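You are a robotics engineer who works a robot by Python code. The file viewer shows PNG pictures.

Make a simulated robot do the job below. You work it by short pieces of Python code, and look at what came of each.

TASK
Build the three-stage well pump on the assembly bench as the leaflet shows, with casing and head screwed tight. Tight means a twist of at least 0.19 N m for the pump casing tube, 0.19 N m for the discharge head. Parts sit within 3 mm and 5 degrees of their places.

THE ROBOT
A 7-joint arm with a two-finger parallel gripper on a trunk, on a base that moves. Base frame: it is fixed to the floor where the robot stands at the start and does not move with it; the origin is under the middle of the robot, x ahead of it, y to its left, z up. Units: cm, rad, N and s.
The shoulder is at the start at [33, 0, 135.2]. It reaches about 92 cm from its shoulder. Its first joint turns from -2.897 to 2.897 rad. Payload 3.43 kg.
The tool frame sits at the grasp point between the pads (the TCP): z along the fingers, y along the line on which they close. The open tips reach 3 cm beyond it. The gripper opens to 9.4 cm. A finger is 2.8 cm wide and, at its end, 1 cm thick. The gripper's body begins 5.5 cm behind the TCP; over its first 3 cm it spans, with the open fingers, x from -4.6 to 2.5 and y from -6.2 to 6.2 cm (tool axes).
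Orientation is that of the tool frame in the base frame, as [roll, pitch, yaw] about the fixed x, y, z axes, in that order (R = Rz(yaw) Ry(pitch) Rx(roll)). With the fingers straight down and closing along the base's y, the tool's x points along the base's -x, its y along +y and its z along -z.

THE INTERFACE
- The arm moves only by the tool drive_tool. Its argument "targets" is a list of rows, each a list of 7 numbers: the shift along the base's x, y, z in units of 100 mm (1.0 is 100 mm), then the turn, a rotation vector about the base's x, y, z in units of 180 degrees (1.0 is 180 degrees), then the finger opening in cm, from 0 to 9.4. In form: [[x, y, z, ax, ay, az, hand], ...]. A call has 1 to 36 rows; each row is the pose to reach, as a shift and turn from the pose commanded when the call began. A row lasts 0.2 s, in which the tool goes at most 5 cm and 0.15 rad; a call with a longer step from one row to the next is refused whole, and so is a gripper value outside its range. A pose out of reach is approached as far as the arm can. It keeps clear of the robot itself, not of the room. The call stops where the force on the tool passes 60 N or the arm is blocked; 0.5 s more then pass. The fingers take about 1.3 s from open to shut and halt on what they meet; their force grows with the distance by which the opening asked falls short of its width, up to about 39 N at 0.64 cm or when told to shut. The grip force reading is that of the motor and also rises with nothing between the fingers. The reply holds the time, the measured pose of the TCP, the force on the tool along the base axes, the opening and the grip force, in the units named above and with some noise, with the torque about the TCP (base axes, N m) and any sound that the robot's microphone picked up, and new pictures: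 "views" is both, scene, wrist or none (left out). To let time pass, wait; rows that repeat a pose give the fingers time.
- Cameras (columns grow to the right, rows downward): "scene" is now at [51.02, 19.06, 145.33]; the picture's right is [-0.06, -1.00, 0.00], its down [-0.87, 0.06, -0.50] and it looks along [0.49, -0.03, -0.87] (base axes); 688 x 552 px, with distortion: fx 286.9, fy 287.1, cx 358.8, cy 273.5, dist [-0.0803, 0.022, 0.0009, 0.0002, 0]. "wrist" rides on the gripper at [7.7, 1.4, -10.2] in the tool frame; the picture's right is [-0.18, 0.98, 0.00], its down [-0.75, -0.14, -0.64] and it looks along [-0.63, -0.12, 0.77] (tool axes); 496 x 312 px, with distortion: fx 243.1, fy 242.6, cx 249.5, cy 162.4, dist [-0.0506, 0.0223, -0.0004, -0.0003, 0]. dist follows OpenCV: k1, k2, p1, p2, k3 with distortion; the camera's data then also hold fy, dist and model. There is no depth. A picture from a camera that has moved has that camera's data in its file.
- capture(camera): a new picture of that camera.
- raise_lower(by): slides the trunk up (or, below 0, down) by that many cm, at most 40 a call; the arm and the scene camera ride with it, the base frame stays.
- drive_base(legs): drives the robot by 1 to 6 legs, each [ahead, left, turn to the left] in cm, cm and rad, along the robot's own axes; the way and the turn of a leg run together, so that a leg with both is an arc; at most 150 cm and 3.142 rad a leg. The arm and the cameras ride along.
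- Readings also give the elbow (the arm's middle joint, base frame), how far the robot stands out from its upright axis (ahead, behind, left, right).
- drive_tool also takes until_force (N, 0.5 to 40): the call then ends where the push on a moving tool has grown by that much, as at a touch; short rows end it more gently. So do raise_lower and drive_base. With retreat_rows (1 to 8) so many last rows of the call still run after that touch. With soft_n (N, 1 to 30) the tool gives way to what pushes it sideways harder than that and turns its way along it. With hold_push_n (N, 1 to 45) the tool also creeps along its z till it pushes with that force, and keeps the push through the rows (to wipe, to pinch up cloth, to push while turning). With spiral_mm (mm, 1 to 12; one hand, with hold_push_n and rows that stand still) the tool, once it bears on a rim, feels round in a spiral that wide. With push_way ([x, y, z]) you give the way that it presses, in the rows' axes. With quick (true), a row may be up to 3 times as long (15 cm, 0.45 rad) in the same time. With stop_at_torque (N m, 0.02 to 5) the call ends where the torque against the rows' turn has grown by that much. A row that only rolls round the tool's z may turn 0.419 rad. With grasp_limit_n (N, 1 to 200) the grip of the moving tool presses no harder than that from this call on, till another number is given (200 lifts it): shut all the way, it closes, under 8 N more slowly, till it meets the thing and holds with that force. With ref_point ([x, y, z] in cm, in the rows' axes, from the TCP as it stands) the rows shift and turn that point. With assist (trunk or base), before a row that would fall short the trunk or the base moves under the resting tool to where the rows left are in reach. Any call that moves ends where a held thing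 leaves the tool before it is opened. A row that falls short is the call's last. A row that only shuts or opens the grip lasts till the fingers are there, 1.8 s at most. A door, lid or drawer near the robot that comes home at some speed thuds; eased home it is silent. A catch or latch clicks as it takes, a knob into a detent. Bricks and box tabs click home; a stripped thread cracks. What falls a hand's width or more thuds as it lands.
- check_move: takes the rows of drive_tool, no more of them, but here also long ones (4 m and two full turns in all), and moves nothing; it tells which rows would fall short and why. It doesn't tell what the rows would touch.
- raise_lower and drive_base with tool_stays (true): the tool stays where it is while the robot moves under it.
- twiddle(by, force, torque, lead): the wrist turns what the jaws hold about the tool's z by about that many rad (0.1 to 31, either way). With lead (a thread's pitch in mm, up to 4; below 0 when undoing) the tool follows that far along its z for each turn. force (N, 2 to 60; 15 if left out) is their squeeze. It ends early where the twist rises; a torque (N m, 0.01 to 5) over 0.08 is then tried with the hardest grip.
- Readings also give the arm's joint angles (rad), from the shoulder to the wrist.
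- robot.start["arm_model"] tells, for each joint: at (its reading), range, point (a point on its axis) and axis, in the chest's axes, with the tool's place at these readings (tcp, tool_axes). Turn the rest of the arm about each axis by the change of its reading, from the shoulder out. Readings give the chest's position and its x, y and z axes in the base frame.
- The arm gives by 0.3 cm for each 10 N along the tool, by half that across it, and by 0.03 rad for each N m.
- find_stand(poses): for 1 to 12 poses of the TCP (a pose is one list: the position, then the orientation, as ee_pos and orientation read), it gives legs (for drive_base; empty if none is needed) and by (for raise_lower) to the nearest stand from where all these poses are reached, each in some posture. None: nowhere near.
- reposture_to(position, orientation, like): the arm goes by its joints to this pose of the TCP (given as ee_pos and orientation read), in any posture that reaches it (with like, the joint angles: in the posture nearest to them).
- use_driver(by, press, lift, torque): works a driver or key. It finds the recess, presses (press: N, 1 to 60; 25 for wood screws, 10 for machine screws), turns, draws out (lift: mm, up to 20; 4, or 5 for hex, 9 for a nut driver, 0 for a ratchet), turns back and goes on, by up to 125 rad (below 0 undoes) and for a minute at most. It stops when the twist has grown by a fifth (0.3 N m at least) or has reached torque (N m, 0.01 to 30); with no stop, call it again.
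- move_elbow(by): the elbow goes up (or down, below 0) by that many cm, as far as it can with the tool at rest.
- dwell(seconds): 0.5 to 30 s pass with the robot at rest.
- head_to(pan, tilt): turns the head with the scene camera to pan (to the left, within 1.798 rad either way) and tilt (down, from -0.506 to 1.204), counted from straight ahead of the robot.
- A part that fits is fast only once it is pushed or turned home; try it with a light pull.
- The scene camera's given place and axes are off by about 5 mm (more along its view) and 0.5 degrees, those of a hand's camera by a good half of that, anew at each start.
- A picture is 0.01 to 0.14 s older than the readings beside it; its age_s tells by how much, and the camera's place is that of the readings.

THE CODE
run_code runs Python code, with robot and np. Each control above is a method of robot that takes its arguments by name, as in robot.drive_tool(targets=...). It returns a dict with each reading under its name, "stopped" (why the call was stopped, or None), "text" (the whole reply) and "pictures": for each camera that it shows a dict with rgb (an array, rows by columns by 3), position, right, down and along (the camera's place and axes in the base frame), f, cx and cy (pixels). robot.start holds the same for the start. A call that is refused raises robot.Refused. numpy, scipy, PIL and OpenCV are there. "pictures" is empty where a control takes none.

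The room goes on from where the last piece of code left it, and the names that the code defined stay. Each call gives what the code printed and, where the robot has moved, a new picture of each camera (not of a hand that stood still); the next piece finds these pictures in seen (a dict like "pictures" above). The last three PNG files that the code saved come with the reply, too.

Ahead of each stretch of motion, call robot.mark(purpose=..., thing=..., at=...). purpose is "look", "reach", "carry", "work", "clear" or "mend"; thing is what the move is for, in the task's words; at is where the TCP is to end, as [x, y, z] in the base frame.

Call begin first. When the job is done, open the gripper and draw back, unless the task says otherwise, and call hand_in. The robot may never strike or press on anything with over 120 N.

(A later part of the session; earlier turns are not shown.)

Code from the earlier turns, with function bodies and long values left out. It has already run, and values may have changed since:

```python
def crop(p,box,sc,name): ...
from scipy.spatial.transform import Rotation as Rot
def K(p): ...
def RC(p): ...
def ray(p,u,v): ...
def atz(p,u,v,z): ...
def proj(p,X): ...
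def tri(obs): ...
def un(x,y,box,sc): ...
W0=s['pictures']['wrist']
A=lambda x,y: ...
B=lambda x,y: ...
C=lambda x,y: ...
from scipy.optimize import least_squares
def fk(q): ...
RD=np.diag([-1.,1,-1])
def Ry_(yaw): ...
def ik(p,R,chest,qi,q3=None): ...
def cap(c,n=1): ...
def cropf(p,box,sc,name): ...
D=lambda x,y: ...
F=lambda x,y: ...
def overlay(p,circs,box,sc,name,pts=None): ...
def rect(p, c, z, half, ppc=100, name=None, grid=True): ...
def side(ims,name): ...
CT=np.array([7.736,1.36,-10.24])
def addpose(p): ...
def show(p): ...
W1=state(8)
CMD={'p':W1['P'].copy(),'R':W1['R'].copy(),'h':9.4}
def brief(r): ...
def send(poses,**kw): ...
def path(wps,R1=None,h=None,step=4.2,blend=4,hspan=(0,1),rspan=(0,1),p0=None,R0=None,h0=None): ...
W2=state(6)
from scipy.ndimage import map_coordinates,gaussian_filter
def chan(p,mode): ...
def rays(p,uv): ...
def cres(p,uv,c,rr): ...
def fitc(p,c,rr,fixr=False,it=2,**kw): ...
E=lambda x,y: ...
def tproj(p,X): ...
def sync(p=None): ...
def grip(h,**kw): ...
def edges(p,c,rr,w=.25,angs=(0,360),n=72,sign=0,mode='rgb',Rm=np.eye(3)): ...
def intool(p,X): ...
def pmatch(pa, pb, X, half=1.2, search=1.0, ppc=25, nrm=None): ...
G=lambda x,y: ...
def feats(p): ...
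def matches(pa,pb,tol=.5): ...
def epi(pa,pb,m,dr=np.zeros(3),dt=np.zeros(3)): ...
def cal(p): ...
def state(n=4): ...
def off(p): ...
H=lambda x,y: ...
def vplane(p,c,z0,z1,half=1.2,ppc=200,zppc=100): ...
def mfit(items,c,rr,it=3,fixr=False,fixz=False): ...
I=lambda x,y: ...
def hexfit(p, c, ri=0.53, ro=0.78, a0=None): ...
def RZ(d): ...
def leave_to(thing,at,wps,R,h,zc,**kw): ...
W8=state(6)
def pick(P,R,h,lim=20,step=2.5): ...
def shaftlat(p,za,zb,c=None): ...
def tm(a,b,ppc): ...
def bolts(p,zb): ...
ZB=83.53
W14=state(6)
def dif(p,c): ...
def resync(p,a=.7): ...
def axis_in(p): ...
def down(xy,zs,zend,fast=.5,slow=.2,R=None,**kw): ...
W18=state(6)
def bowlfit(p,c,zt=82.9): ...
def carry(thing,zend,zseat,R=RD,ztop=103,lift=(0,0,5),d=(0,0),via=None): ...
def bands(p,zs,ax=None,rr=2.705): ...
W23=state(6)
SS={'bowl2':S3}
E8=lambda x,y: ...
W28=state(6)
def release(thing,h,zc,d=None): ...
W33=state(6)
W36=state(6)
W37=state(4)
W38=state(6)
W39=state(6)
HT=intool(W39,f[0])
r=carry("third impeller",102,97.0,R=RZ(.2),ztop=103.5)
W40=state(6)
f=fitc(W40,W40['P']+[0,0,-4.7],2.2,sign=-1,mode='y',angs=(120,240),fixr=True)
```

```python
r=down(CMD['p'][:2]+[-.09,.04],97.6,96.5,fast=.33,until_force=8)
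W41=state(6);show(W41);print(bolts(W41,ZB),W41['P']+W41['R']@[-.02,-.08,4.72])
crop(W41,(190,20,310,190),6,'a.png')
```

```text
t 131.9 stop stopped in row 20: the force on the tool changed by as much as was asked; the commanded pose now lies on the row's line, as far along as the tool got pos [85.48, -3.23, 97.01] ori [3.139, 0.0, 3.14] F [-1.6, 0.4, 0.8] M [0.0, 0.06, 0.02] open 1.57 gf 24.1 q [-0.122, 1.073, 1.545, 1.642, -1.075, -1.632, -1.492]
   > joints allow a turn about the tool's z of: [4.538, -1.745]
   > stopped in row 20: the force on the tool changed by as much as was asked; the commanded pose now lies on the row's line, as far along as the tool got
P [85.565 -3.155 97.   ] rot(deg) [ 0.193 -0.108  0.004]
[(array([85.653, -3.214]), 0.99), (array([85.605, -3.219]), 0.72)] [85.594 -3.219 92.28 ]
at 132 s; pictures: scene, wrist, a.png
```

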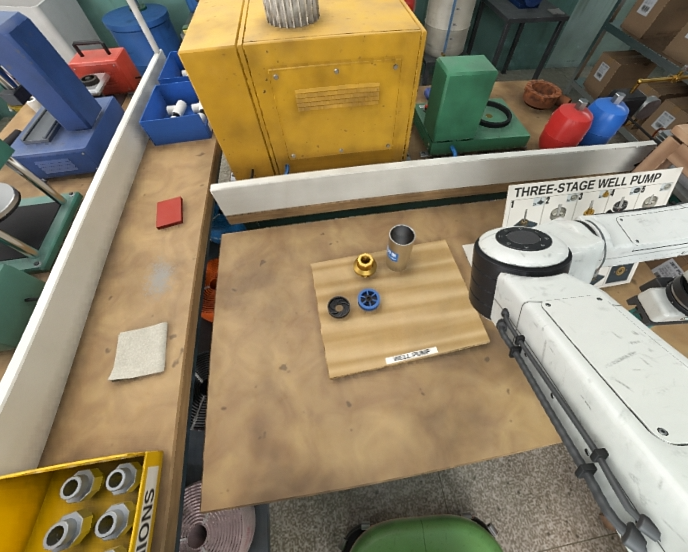

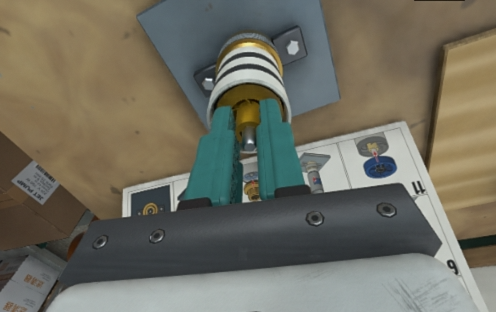

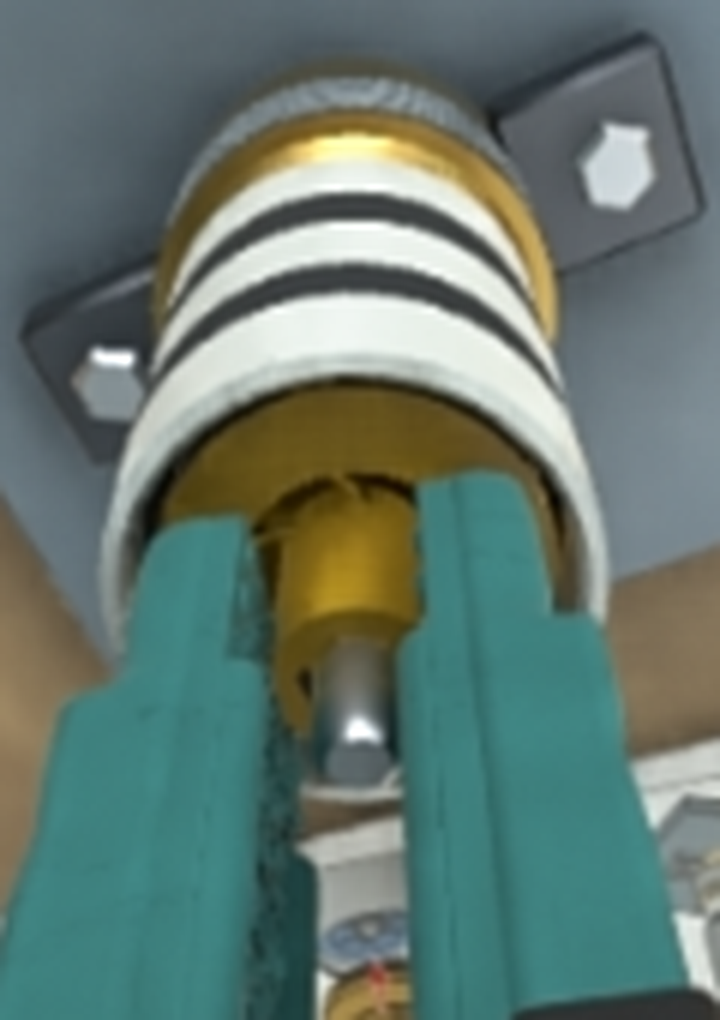

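```python
f=fitc(W28,(98.5,51.9,82.45),2.7,angs=(-10,140),sign=1,mode='y',w=.4,it=4);print(f[:3]);c=f[0]
release("third impeller",2.6,101);resync(state(1))
r=leave_to("third diffuser",[c[0],c[1],84.65],[[96,44,97],[c[0],c[1],88]],RZ(-30),6.9,103,rspan=(.2,.9),hspan=(0,.6))
W42=state(6);show(W42)
f=fitc(W42,(*c[:2],82.45),2.7,angs=(-115,45),sign=1,mode='y',w=.3,it=4);print(f[:3])
SS['imp3']=cap('scene',6);crop(SS['imp3'],(535,295,650,390),8,'b.png')
```

```text
(array([98.607, 52.175, 82.45 ]), np.float64(2.695), 0.006)
t 132.6 stop None pos [85.52, -3.23, 96.97] ori [3.139, 0.0, 3.14] F [0.3, 0.1, 0.0] M [0.03, -0.03, 0.01] open 2.57 gf 0.0 q [-0.122, 1.072, 1.545, 1.641, -1.073, -1.632, -1.491]
   > mean force: [-0.43, 0.37, 0.54]
   > joints allow a turn about the tool's z of: [4.538, -1.745]
t 136.8 stop None pos [98.6, 52.29, 88.07] ori [-3.139, 0.0, 2.617] F [-0.7, 0.2, 1.1] M [0.0, -0.01, 0.02] open 6.94 gf 0.2 q [-1.201, 1.183, 1.806, 1.258, -1.26, -1.244, 0.375]
   > joints allow a turn about the tool's z of: [2.618, -3.84]
P [98.673 52.31  88.082] rot(deg) [ -0.224   0.027 -30.022]
(array([98.46 , 51.862, 82.45 ]), np.float64(2.698), 0.004)
at 137 s; pictures: scene, wrist, b.png
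```

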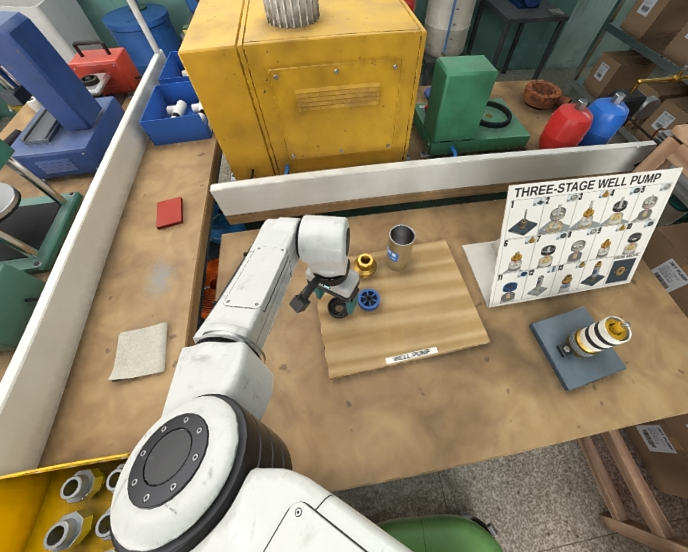

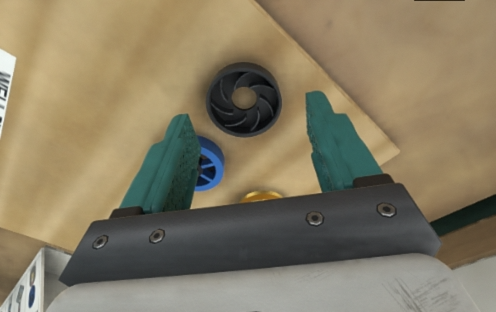

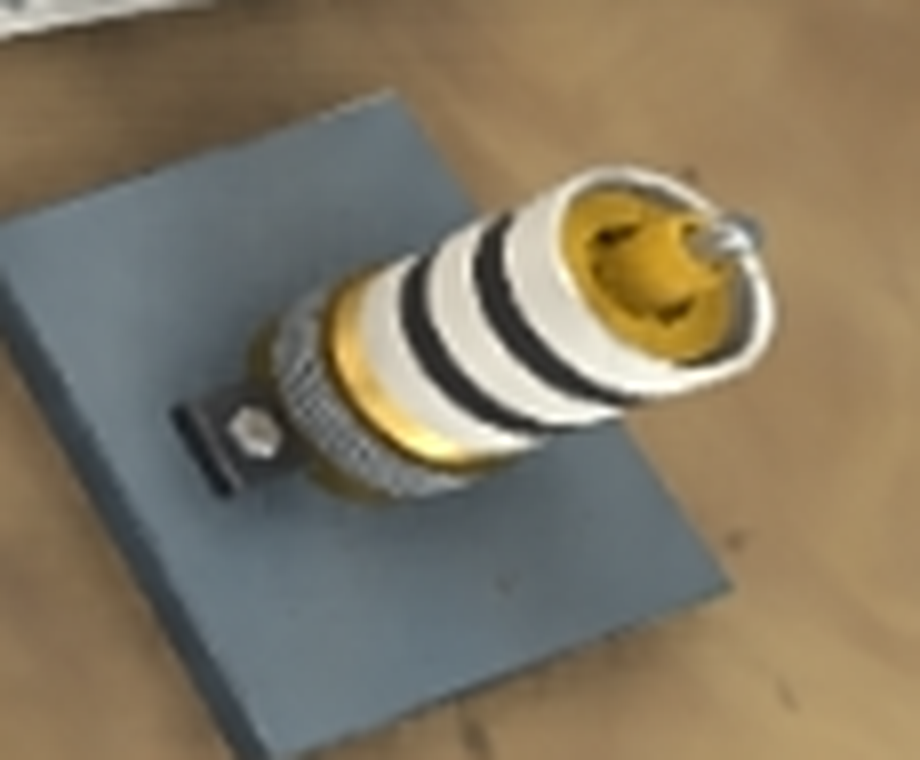

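```python
resync(W42,.6)
r=pick([98.5,51.93,84.6],RZ(-30),6.6,20)
W43=state(6);show(W43)
f=fitc(W43,(98.46,51.86,82.45),2.7,angs=(-110,30),sign=1,mode='y',w=.3,it=3);HT=intool(W43,f[0]);print(f[:3],HT)
HT=CT+(HT-CT)*2.714/f[1];print(HT)
assert 5.1<r['opening']<5.4 and abs(HT[0])<.3
r=carry("third diffuser",101,97.0,ztop=102.5)
W44=state(6);show(W44);print(bolts(W44,ZB),W44['P']+W44['R']@HT)
crop(W44,(190,10,310,180),6,'a.png')
```

```text
t 138.5 stop None pos [98.44, 51.95, 84.76] ori [3.138, 0.0, 2.619] F [0.0, -0.7, 0.3] M [-0.01, -0.01, 0.02] open 5.23 gf 17.3 q [-1.183, 1.129, 1.819, 1.201, -1.218, -1.199, 0.391]
   > joints allow a turn about the tool's z of: [2.618, -3.84]
P [98.545 51.839 84.857] rot(deg) [  0.198  -0.012 -30.046]
(array([98.599, 51.716, 82.45 ]), np.float64(2.732), 0.005) [-0.108 -0.088  2.407]
[-0.056 -0.078  2.323]
t 142.7 stop None pos [85.53, -3.4, 100.78] ori [3.139, -0.002, 3.141] F [-0.1, 0.9, -0.5] M [0.01, 0.02, 0.04] open 5.23 gf 17.6 q [-0.11, 1.1, 1.473, 1.682, -1.11, -1.712, -1.506]
   > joints allow a turn about the tool's z of: [4.538, -1.571]
P [ 85.662  -3.399 100.923] rot(deg) [ 0.175  0.172 -0.15 ]
[(array([85.634, -3.291]), 0.99), (array([85.588, -3.288]), 0.74)] [85.711 -3.47  98.599]
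at 143 s; pictures: scene, wrist, a.png
```

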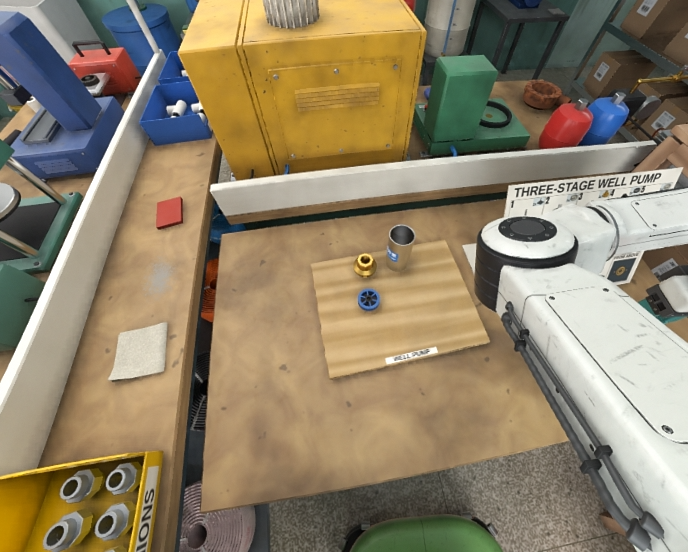

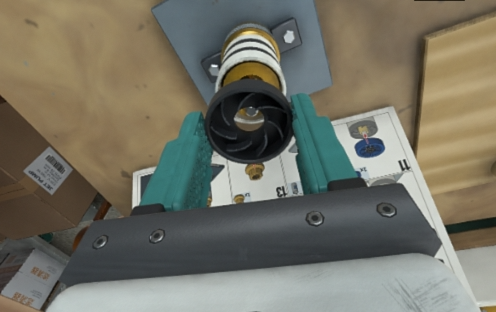

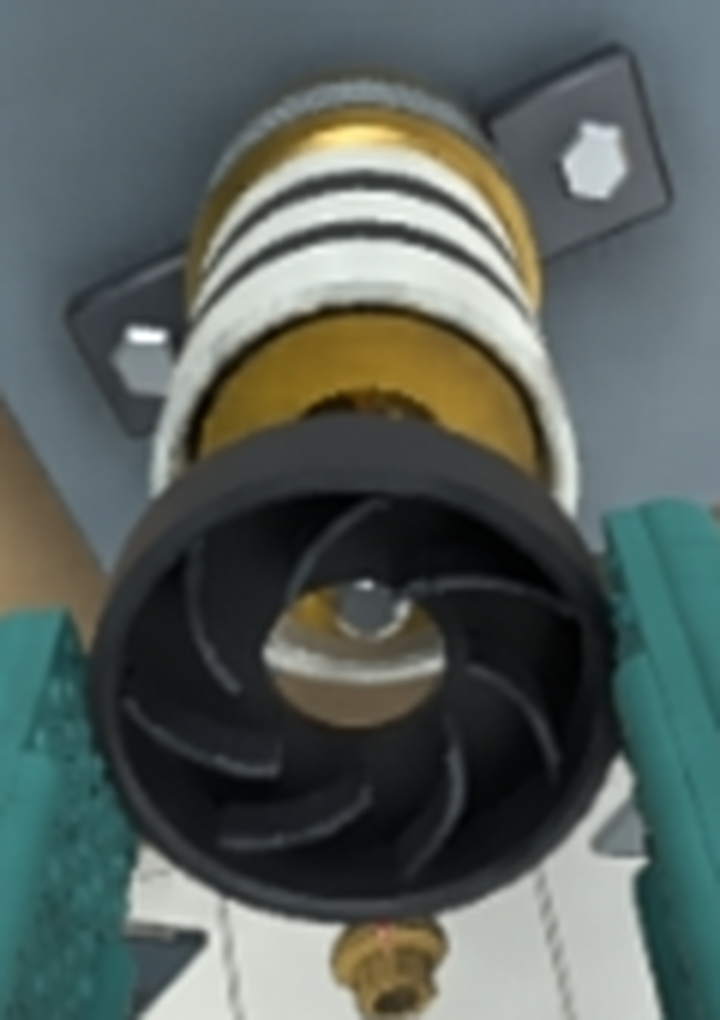

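```python
r=down(CMD['p'][:2]+[-.1,.16],98.9,96.7,until_force=4)
W45=state(6);show(W45);print(bolts(W45,ZB),W45['P']+W45['R']@HT)
bands(W45,[(88,1),(89.2,-1),(90.8,1),(92,-1),(93.6,1)])
crop(W45,(190,20,310,190),6,'a.png')
kw=dict(sign=1,mode='y',w=.35)
print(mfit([(W18,dict(kw,angs=(-20,120))),(W33,dict(kw,angs=(-150,-10))),(W8,dict(kw,angs=(-10,100)))],(99.95,44.6,83.0),2.7))
side([rect(W18,(99.95,44.6),83,3.3,80),rect(W33,(99.95,44.6),83,3.3,80)],'b.png')
```

```text
t 146.4 stop stopped in row 16: the force on the tool changed by as much as was asked; the commanded pose now lies on the row's line, as far along as the tool got pos [85.56, -3.36, 97.0] ori [-3.141, -0.001, -3.139] F [-0.3, 0.1, 0.7] M [-0.05, 0.01, 0.0] open 5.23 gf 17.2 q [-0.127, 1.042, 1.515, 1.648, -1.045, -1.66, -1.478]
   > joints allow a turn about the tool's z of: [4.538, -1.745]
   > stopped in row 16: the force on the tool changed by as much as was asked; the commanded pose now lies on the row's line, as far along as the tool got
P [85.601 -3.219 97.003] rot(deg) [0.072 0.11  0.209]
[(array([85.674, -3.323]), 0.99), (array([85.615, -3.329]), 0.73)] [85.653 -3.294 94.68 ]
88 fixed x [85.674 -3.339 87.998] 0.0065 free [85.701 -3.343 87.892]
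89.2 fixed x [85.674 -3.33  89.152] 0.0063 free [85.634 -3.324 89.299]
90.8 fixed x [85.674 -3.349 90.716] 0.0048 free [85.716 -3.356 90.575]
92 fixed x [85.674 -3.335 91.724] 0.0062 free [85.598 -3.322 91.965]
93.6 fixed x [85.674 -3.308 93.435] 0.0045 free [85.673 -3.308 93.436]
(array([100.013,  44.686,  82.773,   2.724]), 0.028, [28, 26, 22])
at 146 s; pictures: scene, wrist, a.png, b.png
```

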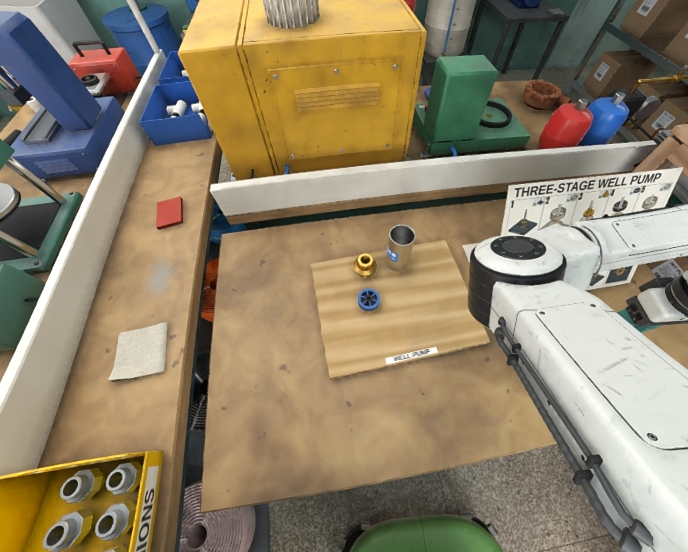

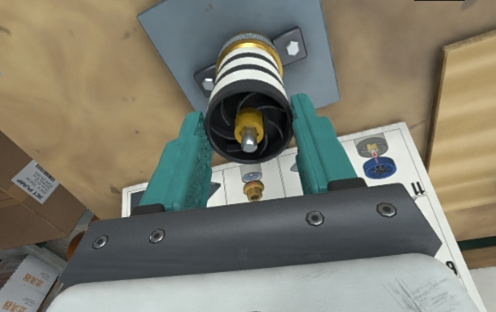

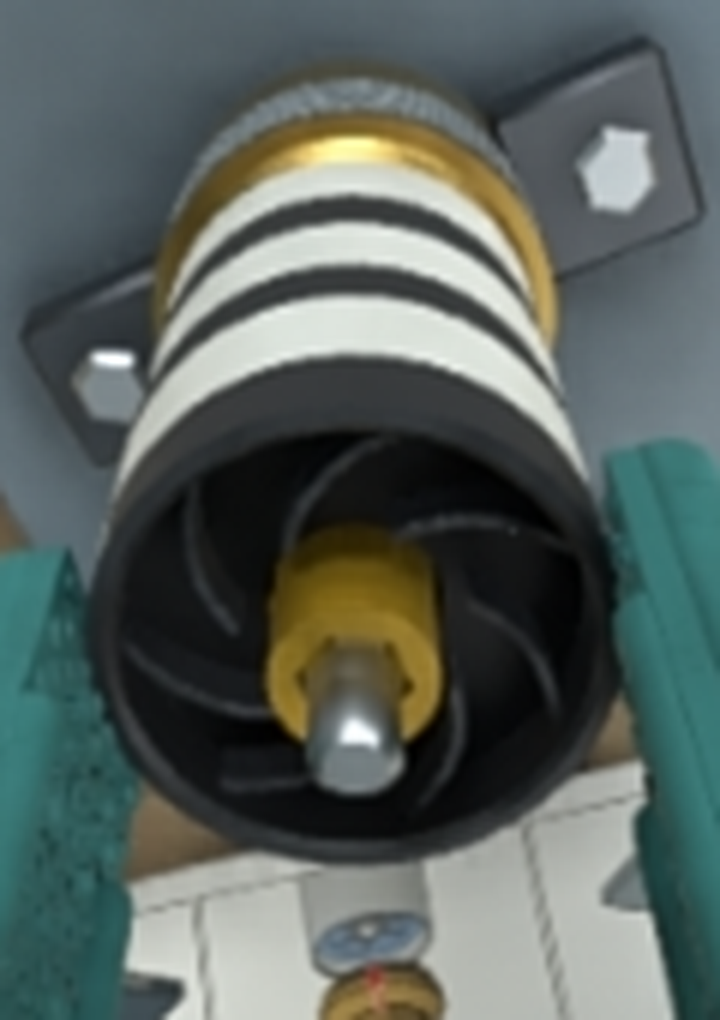

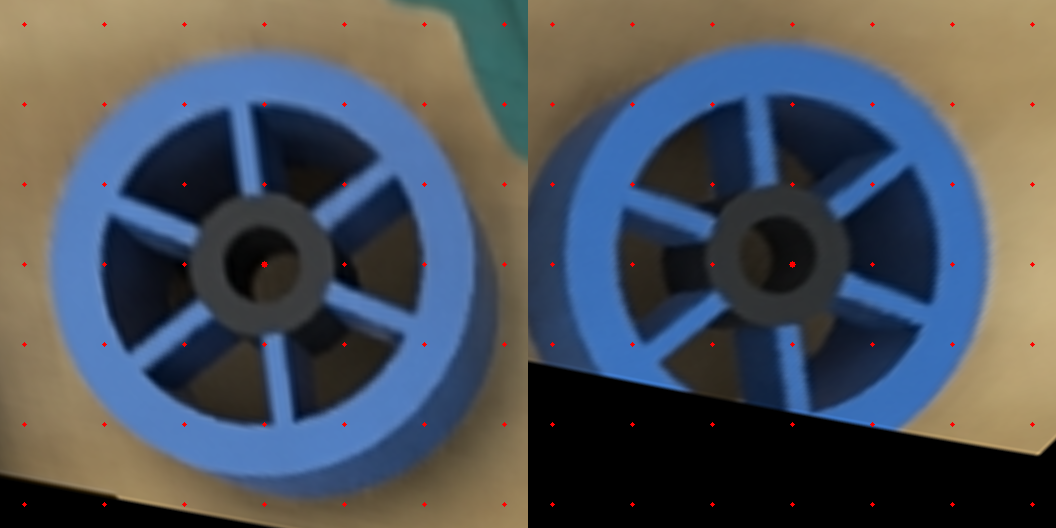

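```python
release("third diffuser",6.3,101);resync(state(1))
r=leave_to("blue top bearing",[100.0,44.75,84.7],[[97,38,97],[100.0,44.75,88]],RD,6.9,103,rspan=(.2,.9),hspan=(0,.3))
W46=state(6);show(W46)
def bluefit(p,c,z):
    f=fitc(p,(*c,z),2.7,angs=(-85,60),sign=1,mode='y',w=.3,it=4);h=fitc(p,(*c,z),2.03,sign=1,mode='b',w=.25,it=4);g=fitc(p,(*c,z-1.6),2.7,angs=(115,240),sign=1,mode='y',w=.3,it=4)
    for n,x in(('rim',f),('bot',g),('inner',h)): print(n,x[:3],intool(p,x[0]))
    return f,g,h
bluefit(W46,(100,44.68),82.9)
crop(W46,(195,45,305,200),7,'a.png')
SS['dif3']=cap('scene',6);crop(SS['dif3'],(535,295,650,390),8,'b.png')
```

```text
t 147.2 stop None pos [85.58, -3.36, 96.96] ori [-3.141, -0.003, -3.139] F [-0.2, -0.5, 0.0] M [-0.02, 0.03, -0.01] open 6.34 gf 0.0 q [-0.127, 1.04, 1.515, 1.648, -1.045, -1.66, -1.477]
   > mean force: [-0.14, -0.11, 0.74]
   > joints allow a turn about the tool's z of: [4.538, -1.745]
t 150.8 stop None pos [99.9, 45.0, 87.84] ori [-3.138, 0.0, -3.139] F [-0.8, -0.8, 0.0] M [0.02, -0.01, 0.0] open 6.86 gf 0.0 q [-1.124, 1.093, 1.719, 1.342, -1.129, -1.333, -0.3]
   > joints allow a turn about the tool's z of: [3.316, -3.142]
P [99.858 45.066 87.882] rot(deg) [-0.16   0.015  0.18 ]
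rim (array([99.957, 44.709, 82.9  ]), np.float64(2.678), 0.005) [-0.099 -0.343  4.983]
bot (array([100.019,  44.696,  81.3  ]), np.float64(2.667), 0.005) [-0.162 -0.351  6.583]
inner (array([99.967, 44.703, 82.9  ]), np.float64(2.024), 0.006) [-0.109 -0.35   4.983]
at 151 s; pictures: scene, wrist, a.png, b.png
```

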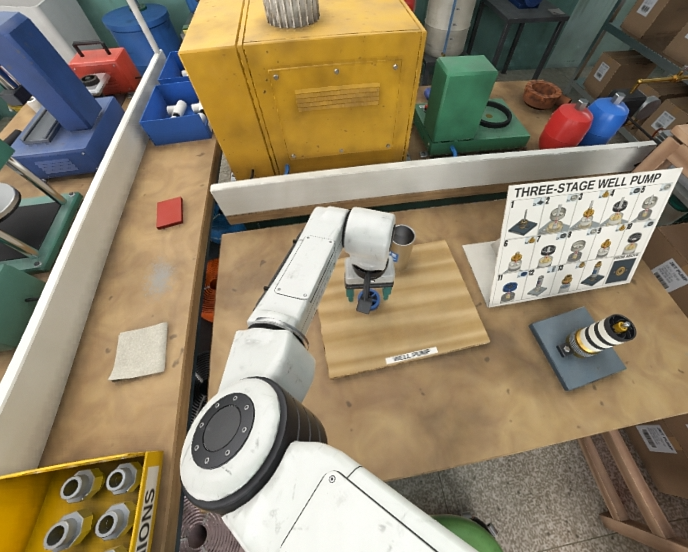

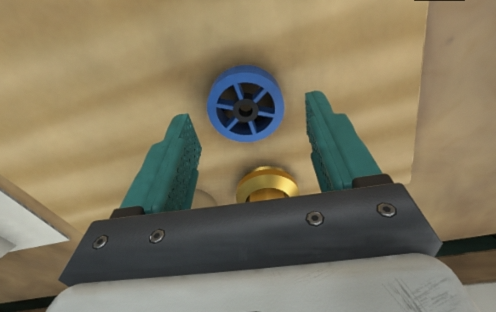

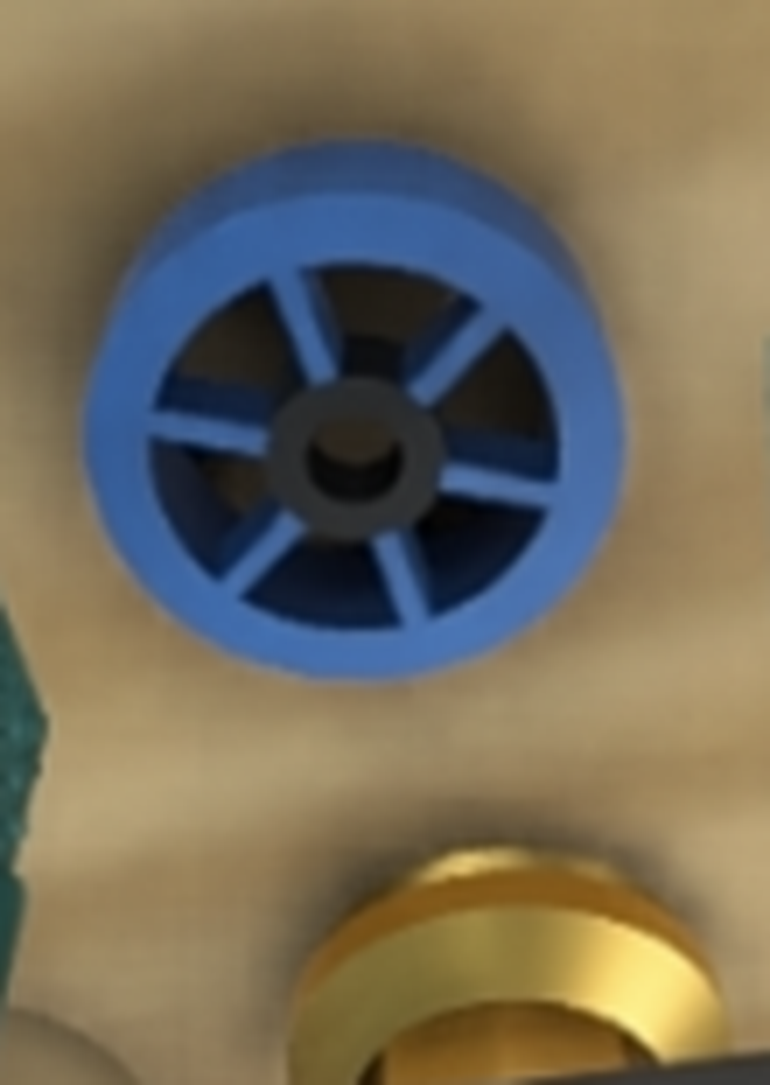

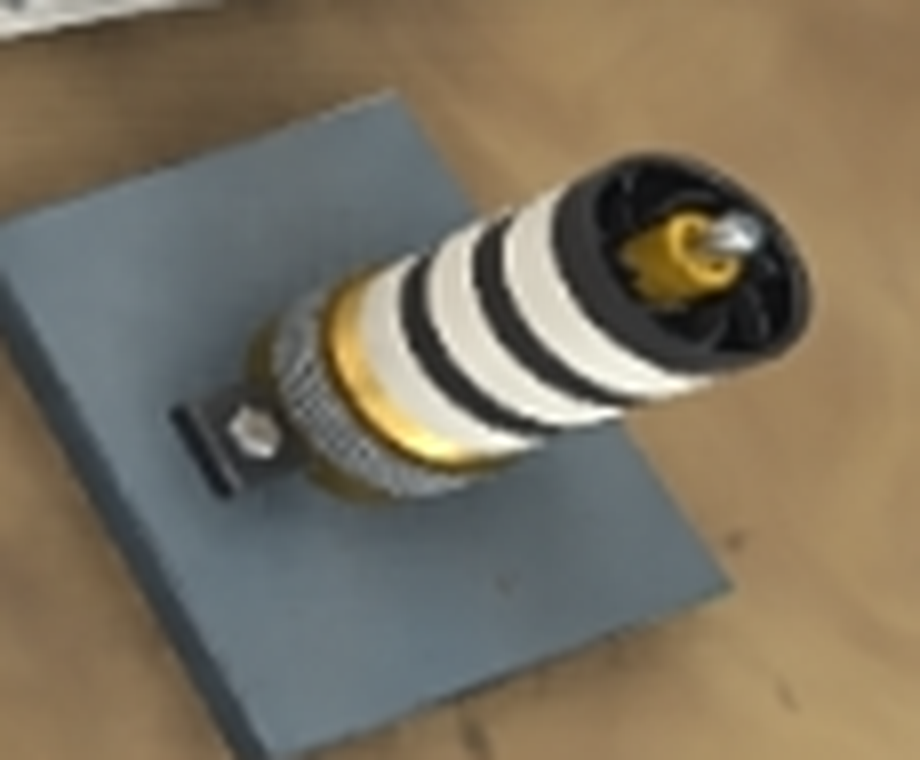

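```python
resync(W46,.8)
r=pick([100.0,44.79,84.7],RD,6.6,20)
W47=state(6);show(W47)
f,g,h=bluefit(W47,(100,44.7),82.75);HT=intool(W47,f[0]);HT=CT+(HT-CT)*2.71/f[1];print(HT)
assert 5.1<r['opening']<5.4 and abs(HT[0])<.3
r=carry("blue top bearing",100.8,98.1,ztop=102.5)
W48=state(6);show(W48);print(bolts(W48,ZB),W48['P']+W48['R']@HT)
crop(W48,(190,10,310,180),6,'a.png')
```

```text
t 152.5 stop None pos [99.97, 44.71, 84.67] ori [3.135, 0.002, 3.134] F [-0.4, -1.0, 2.0] M [0.02, -0.03, 0.0] open 5.29 gf 17.3 q [-1.098, 1.047, 1.73, 1.271, -1.091, -1.288, -0.272]
   > joints allow a turn about the tool's z of: [3.316, -3.142]
P [99.947 44.765 84.627] rot(deg) [ 0.336 -0.037 -0.258]
rim (array([99.988, 44.715, 82.75 ]), np.float64(2.679), 0.003) [-0.04  -0.061  1.877]
bot (array([100.066,  44.686,  81.15 ]), np.float64(2.697), 0.003) [-0.118 -0.099  3.477]
inner (array([99.985, 44.705, 82.75 ]), np.float64(2.035), 0.005) [-0.037 -0.071  1.877]
[-0.13  -0.077  2.017]
t 156.2 stop None pos [85.48, -3.63, 101.06] ori [3.135, 0.003, 3.136] F [0.0, -0.6, -0.2] M [-0.02, 0.02, 0.0] open 5.25 gf 17.1 q [-0.106, 1.082, 1.45, 1.686, -1.091, -1.737, -1.497]
   > joints allow a turn about the tool's z of: [4.538, -1.571]
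P [ 85.531  -3.508 100.978] rot(deg) [ 0.393 -0.053 -0.211]
[(array([85.583, -3.332]), 0.98), (array([85.567, -3.27 ]), 0.82)] [85.662 -3.572 98.961]
at 156 s; pictures: scene, wrist, a.png
```

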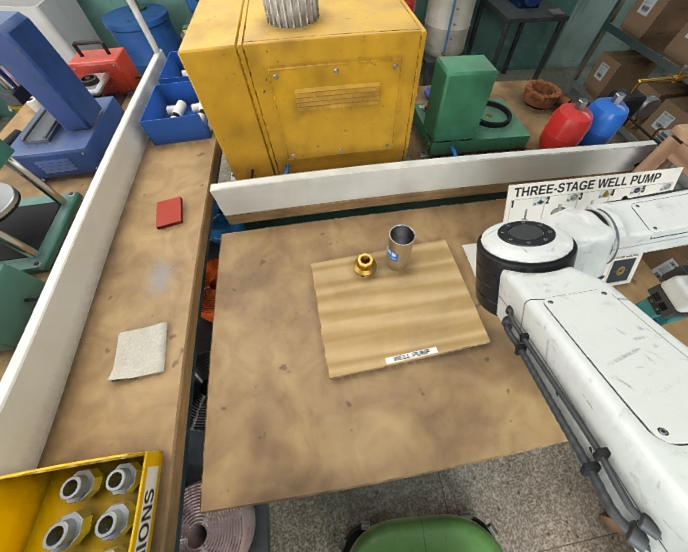

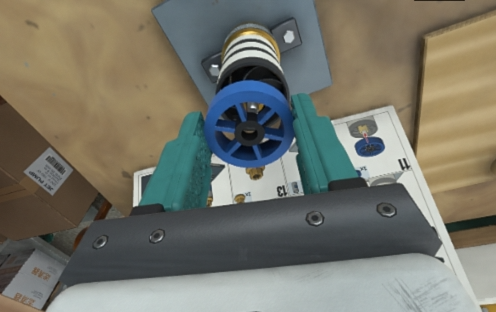

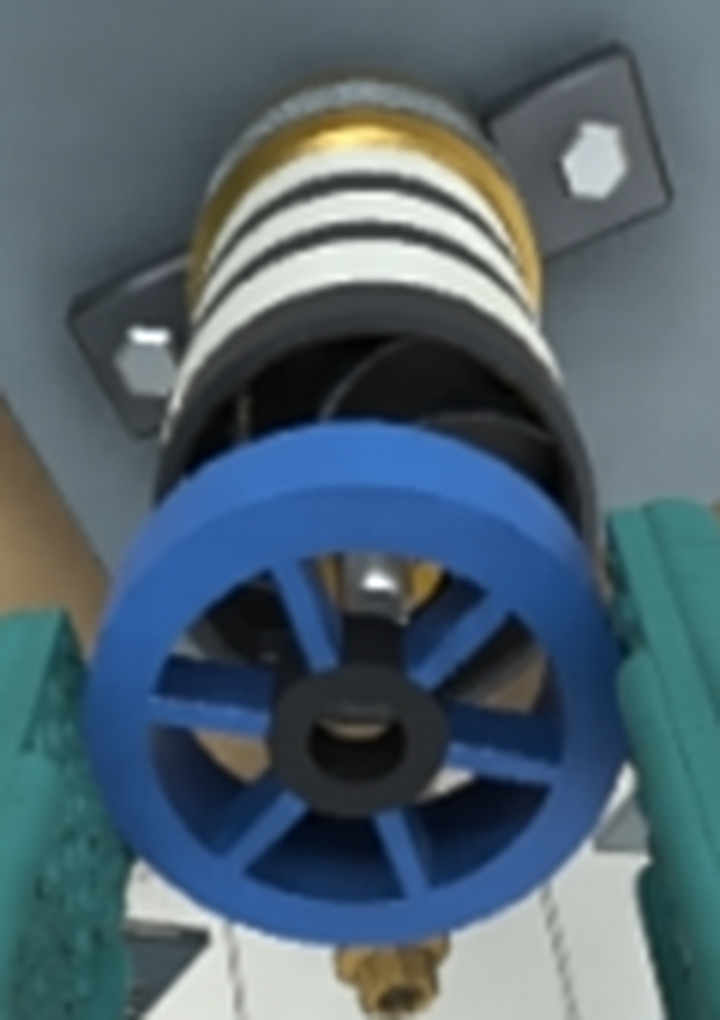

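```python
Rn=Rot.from_euler('x',-.3,degrees=True).as_matrix()@CMD['R']
r=down(CMD['p'][:2]+[-.04,.2],99,97.6,fast=.35,R=Rn,until_force=5)
W49=state(6);show(W49);print(bolts(W49,ZB),W49['P']+W49['R']@HT)
bands(W49,[(88,1),(89.2,-1),(90.8,1),(92,-1),(93.6,1),(94.8,-1)])
crop(W49,(190,20,310,190),6,'a.png')
```

```text
t 159.2 stop stopped in row 13: the force on the tool changed by as much as was asked; the commanded pose now lies on the row's line, as far along as the tool got pos [85.52, -3.21, 98.07] ori [-3.139, 0.0, 3.138] F [0.5, -0.3, 1.6] M [0.06, -0.01, -0.03] open 5.25 gf 17.3 q [-0.126, 1.038, 1.484, 1.667, -1.044, -1.695, -1.47]
   > joints allow a turn about the tool's z of: [4.538, -1.745]
   > stopped in row 13: the force on the tool changed by as much as was asked; the commanded pose now lies on the row's line, as far along as the tool got
P [85.524 -3.351 98.229] rot(deg) [-0.037  0.011 -0.405]
[(array([85.657, -3.392]), 0.99), (array([85.619, -3.401]), 0.68)] [85.653 -3.431 96.212]
88 fixed x [85.657 -3.443 87.93 ] 0.006 free [85.653 -3.442 87.947]
89.2 fixed x [85.657 -3.435 89.104] 0.0071 free [85.617 -3.428 89.259]
90.8 fixed x [85.657 -3.457 90.677] 0.0054 free [85.677 -3.461 90.605]
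92 fixed x [85.657 -3.44  91.692] 0.0073 free [85.547 -3.419 92.062]
93.6 fixed x [85.657 -3.435 93.464] 0.0058 free [85.612 -3.427 93.599]
94.8 fixed x [85.657 -3.445 94.745] 0.0054 free [85.636 -3.441 94.802]
at 159 s; pictures: scene, wrist, a.png
```

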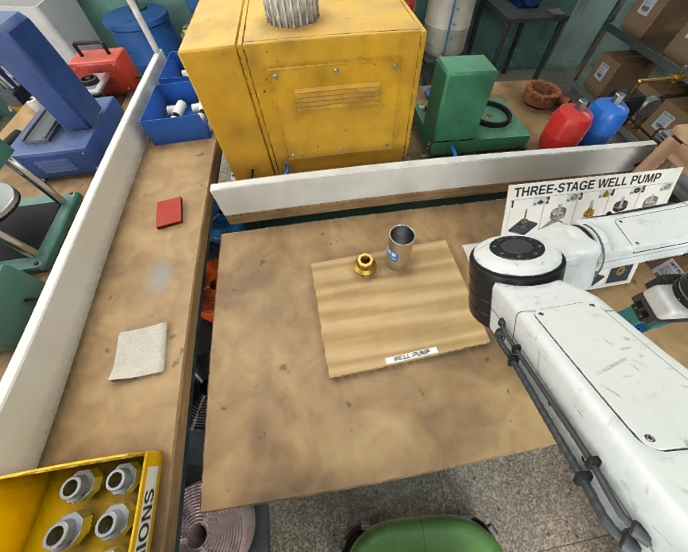

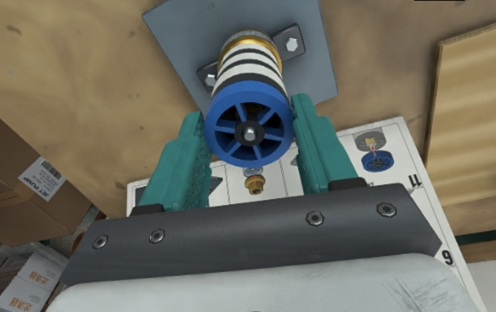

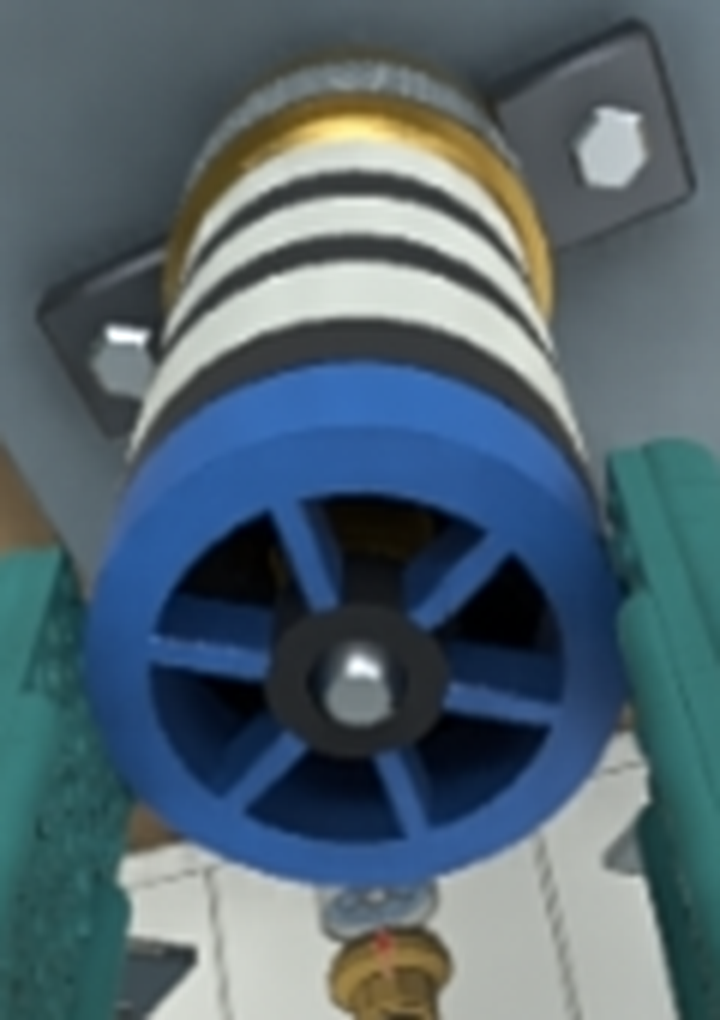

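```python
release("blue top bearing",6.4,102);resync(state(1))
r=leave_to("pump casing tube",[110.75,36.3,91.5],[[95,22,103.5],[106,34,102],[110.7,36.3,98.5]],RD,7.8,103.5,rspan=(.2,.9),hspan=(0,.3))
W50=state(8);show(W50)
crop(W50,(180,10,320,180),6,'a.png')
SS['blue']=cap('scene',6);crop(SS['blue'],(535,295,650,390),8,'b.png')
side([rect(p,(110.7,36.3),93.0,4,55) for p in (W50,W2,W1)],'c.png')
```

```text
t 160.0 stop None pos [85.33, -3.28, 98.17] ori [-3.141, -0.001, 3.134] F [0.3, 0.3, -1.1] M [0.0, -0.01, 0.0] open 6.37 gf 0.1 q [-0.126, 1.037, 1.484, 1.669, -1.044, -1.695, -1.471]
   > mean force: [0.49, -0.12, 0.61]
   > joints allow a turn about the tool's z of: [4.538, -1.745]
t 163.5 stop None pos [110.77, 36.4, 98.39] ori [3.141, 0.0, -3.138] F [-0.1, -0.6, 0.4] M [0.0, 0.02, 0.03] open 7.86 gf 0.0 q [-0.756, 1.223, 1.487, 1.127, -1.22, -1.496, -0.363]
   > joints allow a turn about the tool's z of: [3.316, -2.793]
P [110.784  36.317  98.377] rot(deg) [-0.102 -0.03   0.112]
at 163 s; pictures: scene, wrist, a.png, b.png, c.png
```

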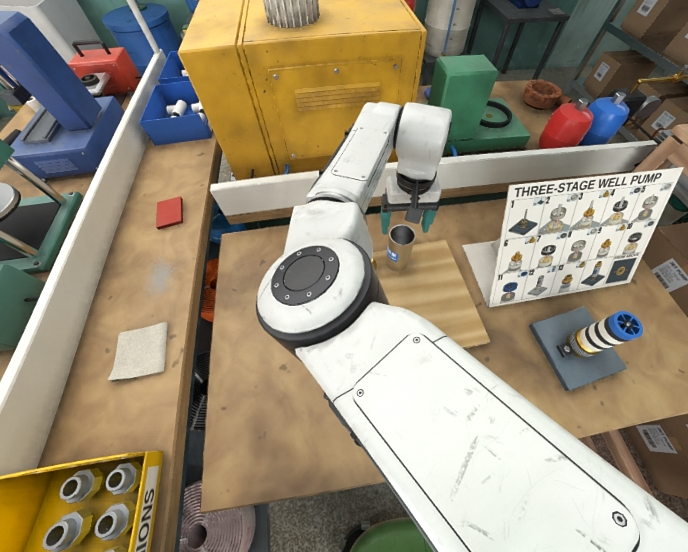

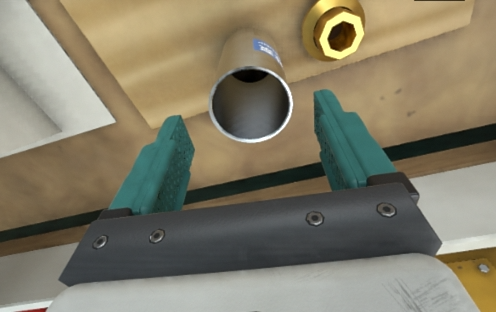

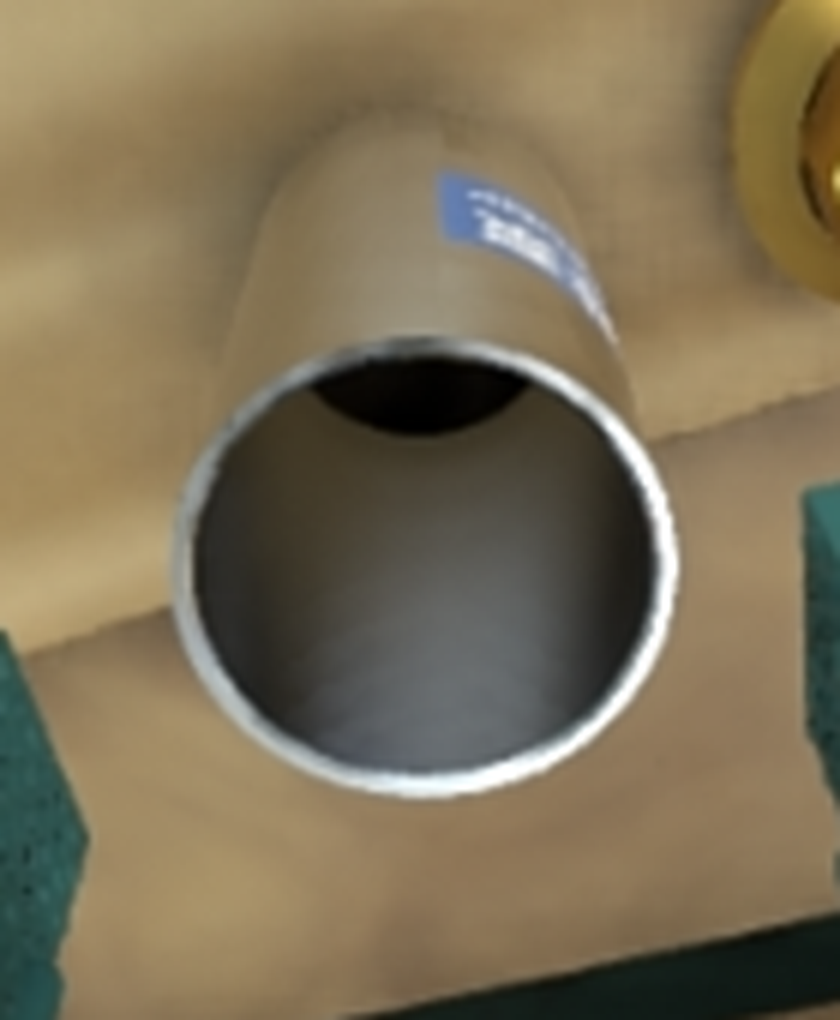

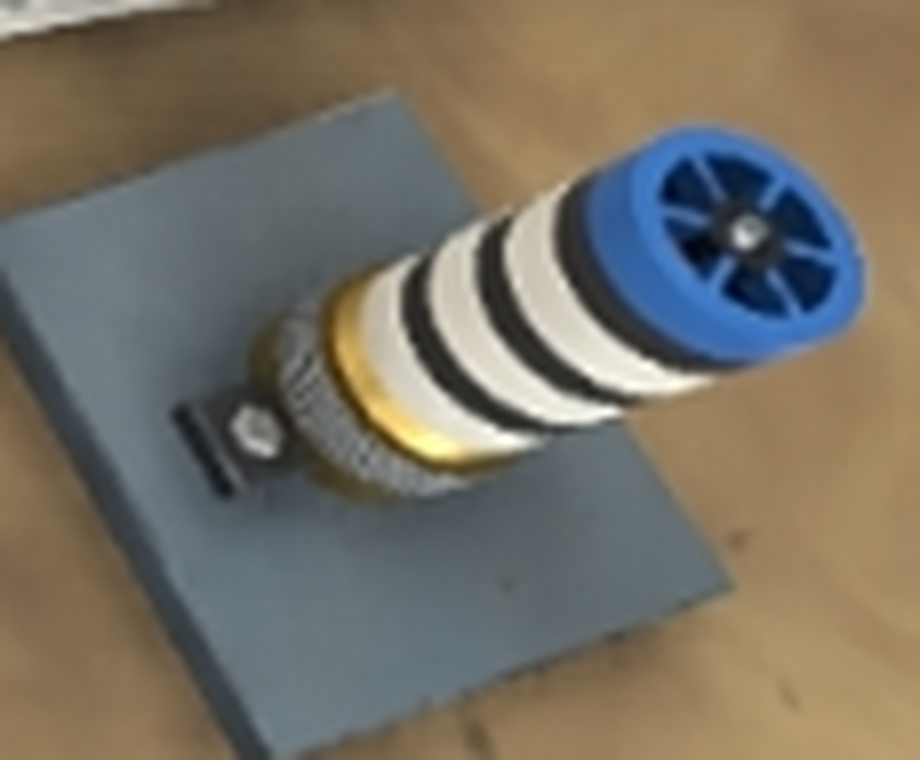

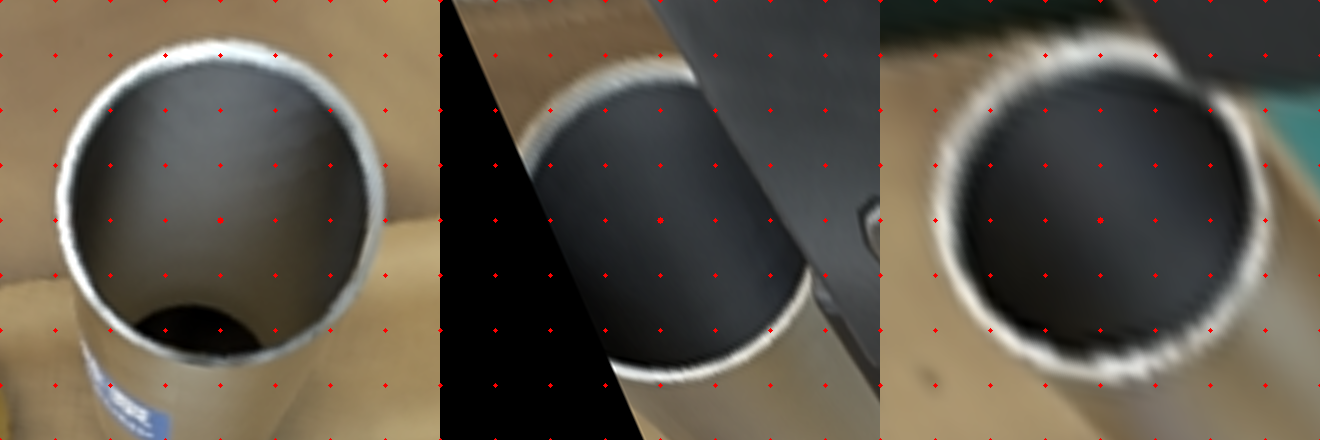

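```python
for z in (92.9,):
    f=fitc(W50,(111.05,36.3,z),3.0,w=.15,sign=-1,mode='b',angs=(-140,160),it=3);print('outer',f[:3],intool(W50,f[0]))
    f=fitc(W50,(111.05,36.3,z),2.75,w=.15,sign=1,mode='b',it=3);print('inner',f[:3])
for z in (80.9,81.1,81.4):
    uv=edges(W50,(111.05,36.3,z),2.8,w=.4,sign=1,mode='g',angs=(-45,25));o_=least_squares(lambda v:cres(W50,uv,[v[0],v[1],z],2.8),[111,36.3]);print(z,o_.x)
# finger tip edges in the tool frame
def lineedge(p,P0,P1,dirv,w=.35,n=15):
    im=p['rgb'].astype(float);im=im[...,1]-im[...,0];ts=np.linspace(-w,w,71);pr=0
    for a in np.linspace(0,1,n):
        uv=tproj(p,np.array(P0)*(1-a)+np.array(P1)*a+ts[:,None]*np.array(dirv));pr=pr+map_coordinates(p['rgb'][...,0].astype(float),[uv[:,1],uv[:,0]],order=1)
    g=abs(gaussian_filter(pr,3,order=1,mode='nearest'));return ts[np.argmax(g)]
res=[]
for p,o_ in((W0,9.39),(W2,7.68),(W50,7.85),(W14,7.21),(W28,6.98),(W46,6.86),(W18,6.67),(W38,3.35),(W23,3.32)):
    l=-o_/2-.1+lineedge(p,[1,-o_/2-.1,3],[-1,-o_/2-.1,3],[0,1,0]);rr_=o_/2+lineedge(p,[1,o_/2,3],[0.2,o_/2,3],[0,1,0]);res.append((o_,l,rr_));print(o_,round(l,3),round(rr_,3),round(rr_-l-o_,3),round((l+rr_)/2,3))
for p,o_ in((W14,7.21),(W28,6.98),(W18,6.67)):
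    y=-o_/2-.17;print('far edge x',-1.4+lineedge(p,[-1.4,y,2.7],[-1.4,y,1.5],[1,0,0],w=.5))
im=overlay(W28,[],(150,100,215,190),11,'a.png',tproj(W28,[[x,-3.49-.17,z] for x in(-1.4,1.4) for z in np.arange(3,0,-.25)]+[[x,-3.49-.17,3] for x in np.arange(-1.4,1.4,.2)]))
```

```text
outer (array([111.038,  36.277,  92.9  ]), np.float64(2.994), 0.005) [-0.251 -0.03   5.477]
inner (array([110.98 ,  36.314,  92.9  ]), np.float64(2.744), 0.012)
80.9 [111.094  36.24 ]
81.1 [111.014  36.251]
81.4 [110.896  36.277]
9.39 -4.835 4.715 0.16 -0.06
7.68 -4.0 3.85 0.17 -0.075
7.85 -4.075 3.945 0.17 -0.065
7.21 -3.755 3.605 0.15 -0.075
6.98 -3.64 3.49 0.15 -0.075
6.86 -3.59 3.45 0.18 -0.07
6.67 -3.475 3.315 0.12 -0.08
3.35 -1.815 1.615 0.08 -0.1
3.32 -1.82 1.61 0.11 -0.105
far edge x -1.3714285714285714
far edge x -1.3714285714285714
far edge x -1.4142857142857141
at 163 s; pictures: a.png
```

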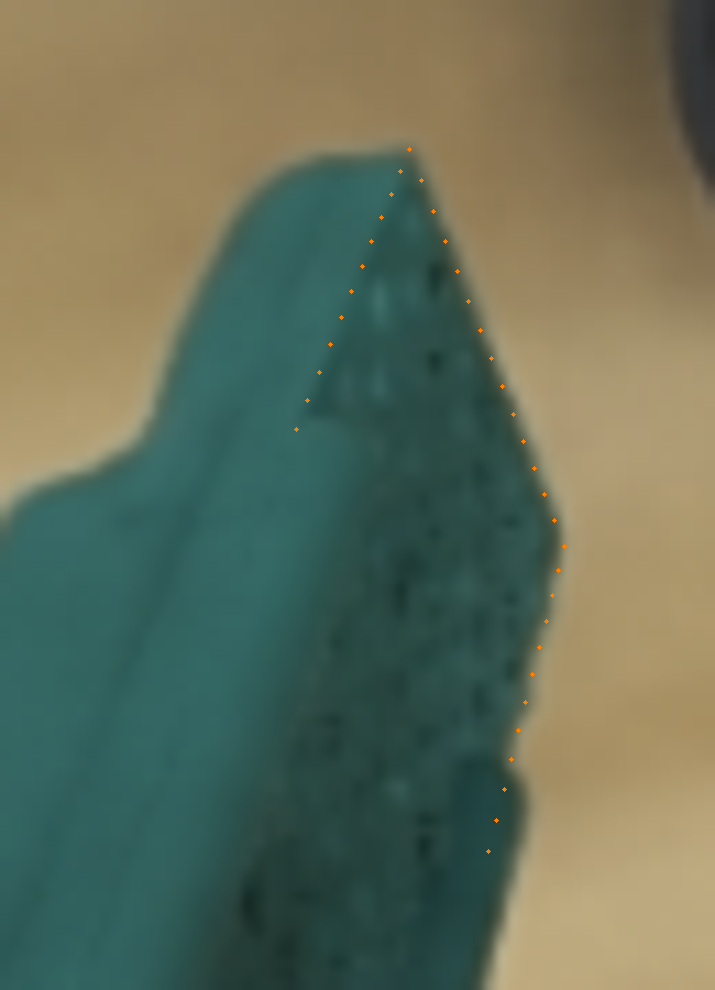

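```python
d=np.array([111.10,36.35,91.7])-W50['P']
ps=path([CMD['p']+[d[0],d[1],-2],CMD['p']+d],None,7.4,step=2.5,blend=1)
r=send(ps+[(ps[-1][0],ps[-1][1],0)],grasp_limit_n=25)
W51=state(8);show(W51)
f=fitc(W51,(111.05,36.3,92.9),3.0,w=.15,sign=-1,mode='b',angs=[(-60,-35),(20,50),(120,220)],it=3);print('outer',f[:3],intool(W51,f[0]))
f=fitc(W51,(111.0,36.3,92.9),2.75,w=.15,sign=1,mode='b',angs=[(-70,-35),(20,50),(120,230)],it=3);print('inner',f[:3],intool(W51,f[0]))
overlay(W51,[(*f[0],3),(*f[0][:2],81.05,3)],(160,20,340,220),5,'a.png');
```

```text
t 166.3 stop None pos [111.0, 36.42, 91.73] ori [3.141, -0.002, -3.138] F [-0.3, -0.2, -2.7] M [0.01, -0.01, -0.03] open 5.95 gf 24.1 q [-0.707, 1.148, 1.525, 0.983, -1.19, -1.377, -0.298]
   > joints allow a turn about the tool's z of: [3.316, -2.793]
P [111.091  36.494  91.66 ] rot(deg) [-0.136  0.102  0.139]
outer (array([111.116,  36.123,  92.9  ]), np.float64(3.041), 0.026) [-0.022 -0.374 -1.24 ]
inner (array([110.916,  36.539,  92.9  ]), np.float64(2.772), 0.014) [ 0.177  0.042 -1.24 ]
at 166 s; pictures: scene, wrist, a.png
```

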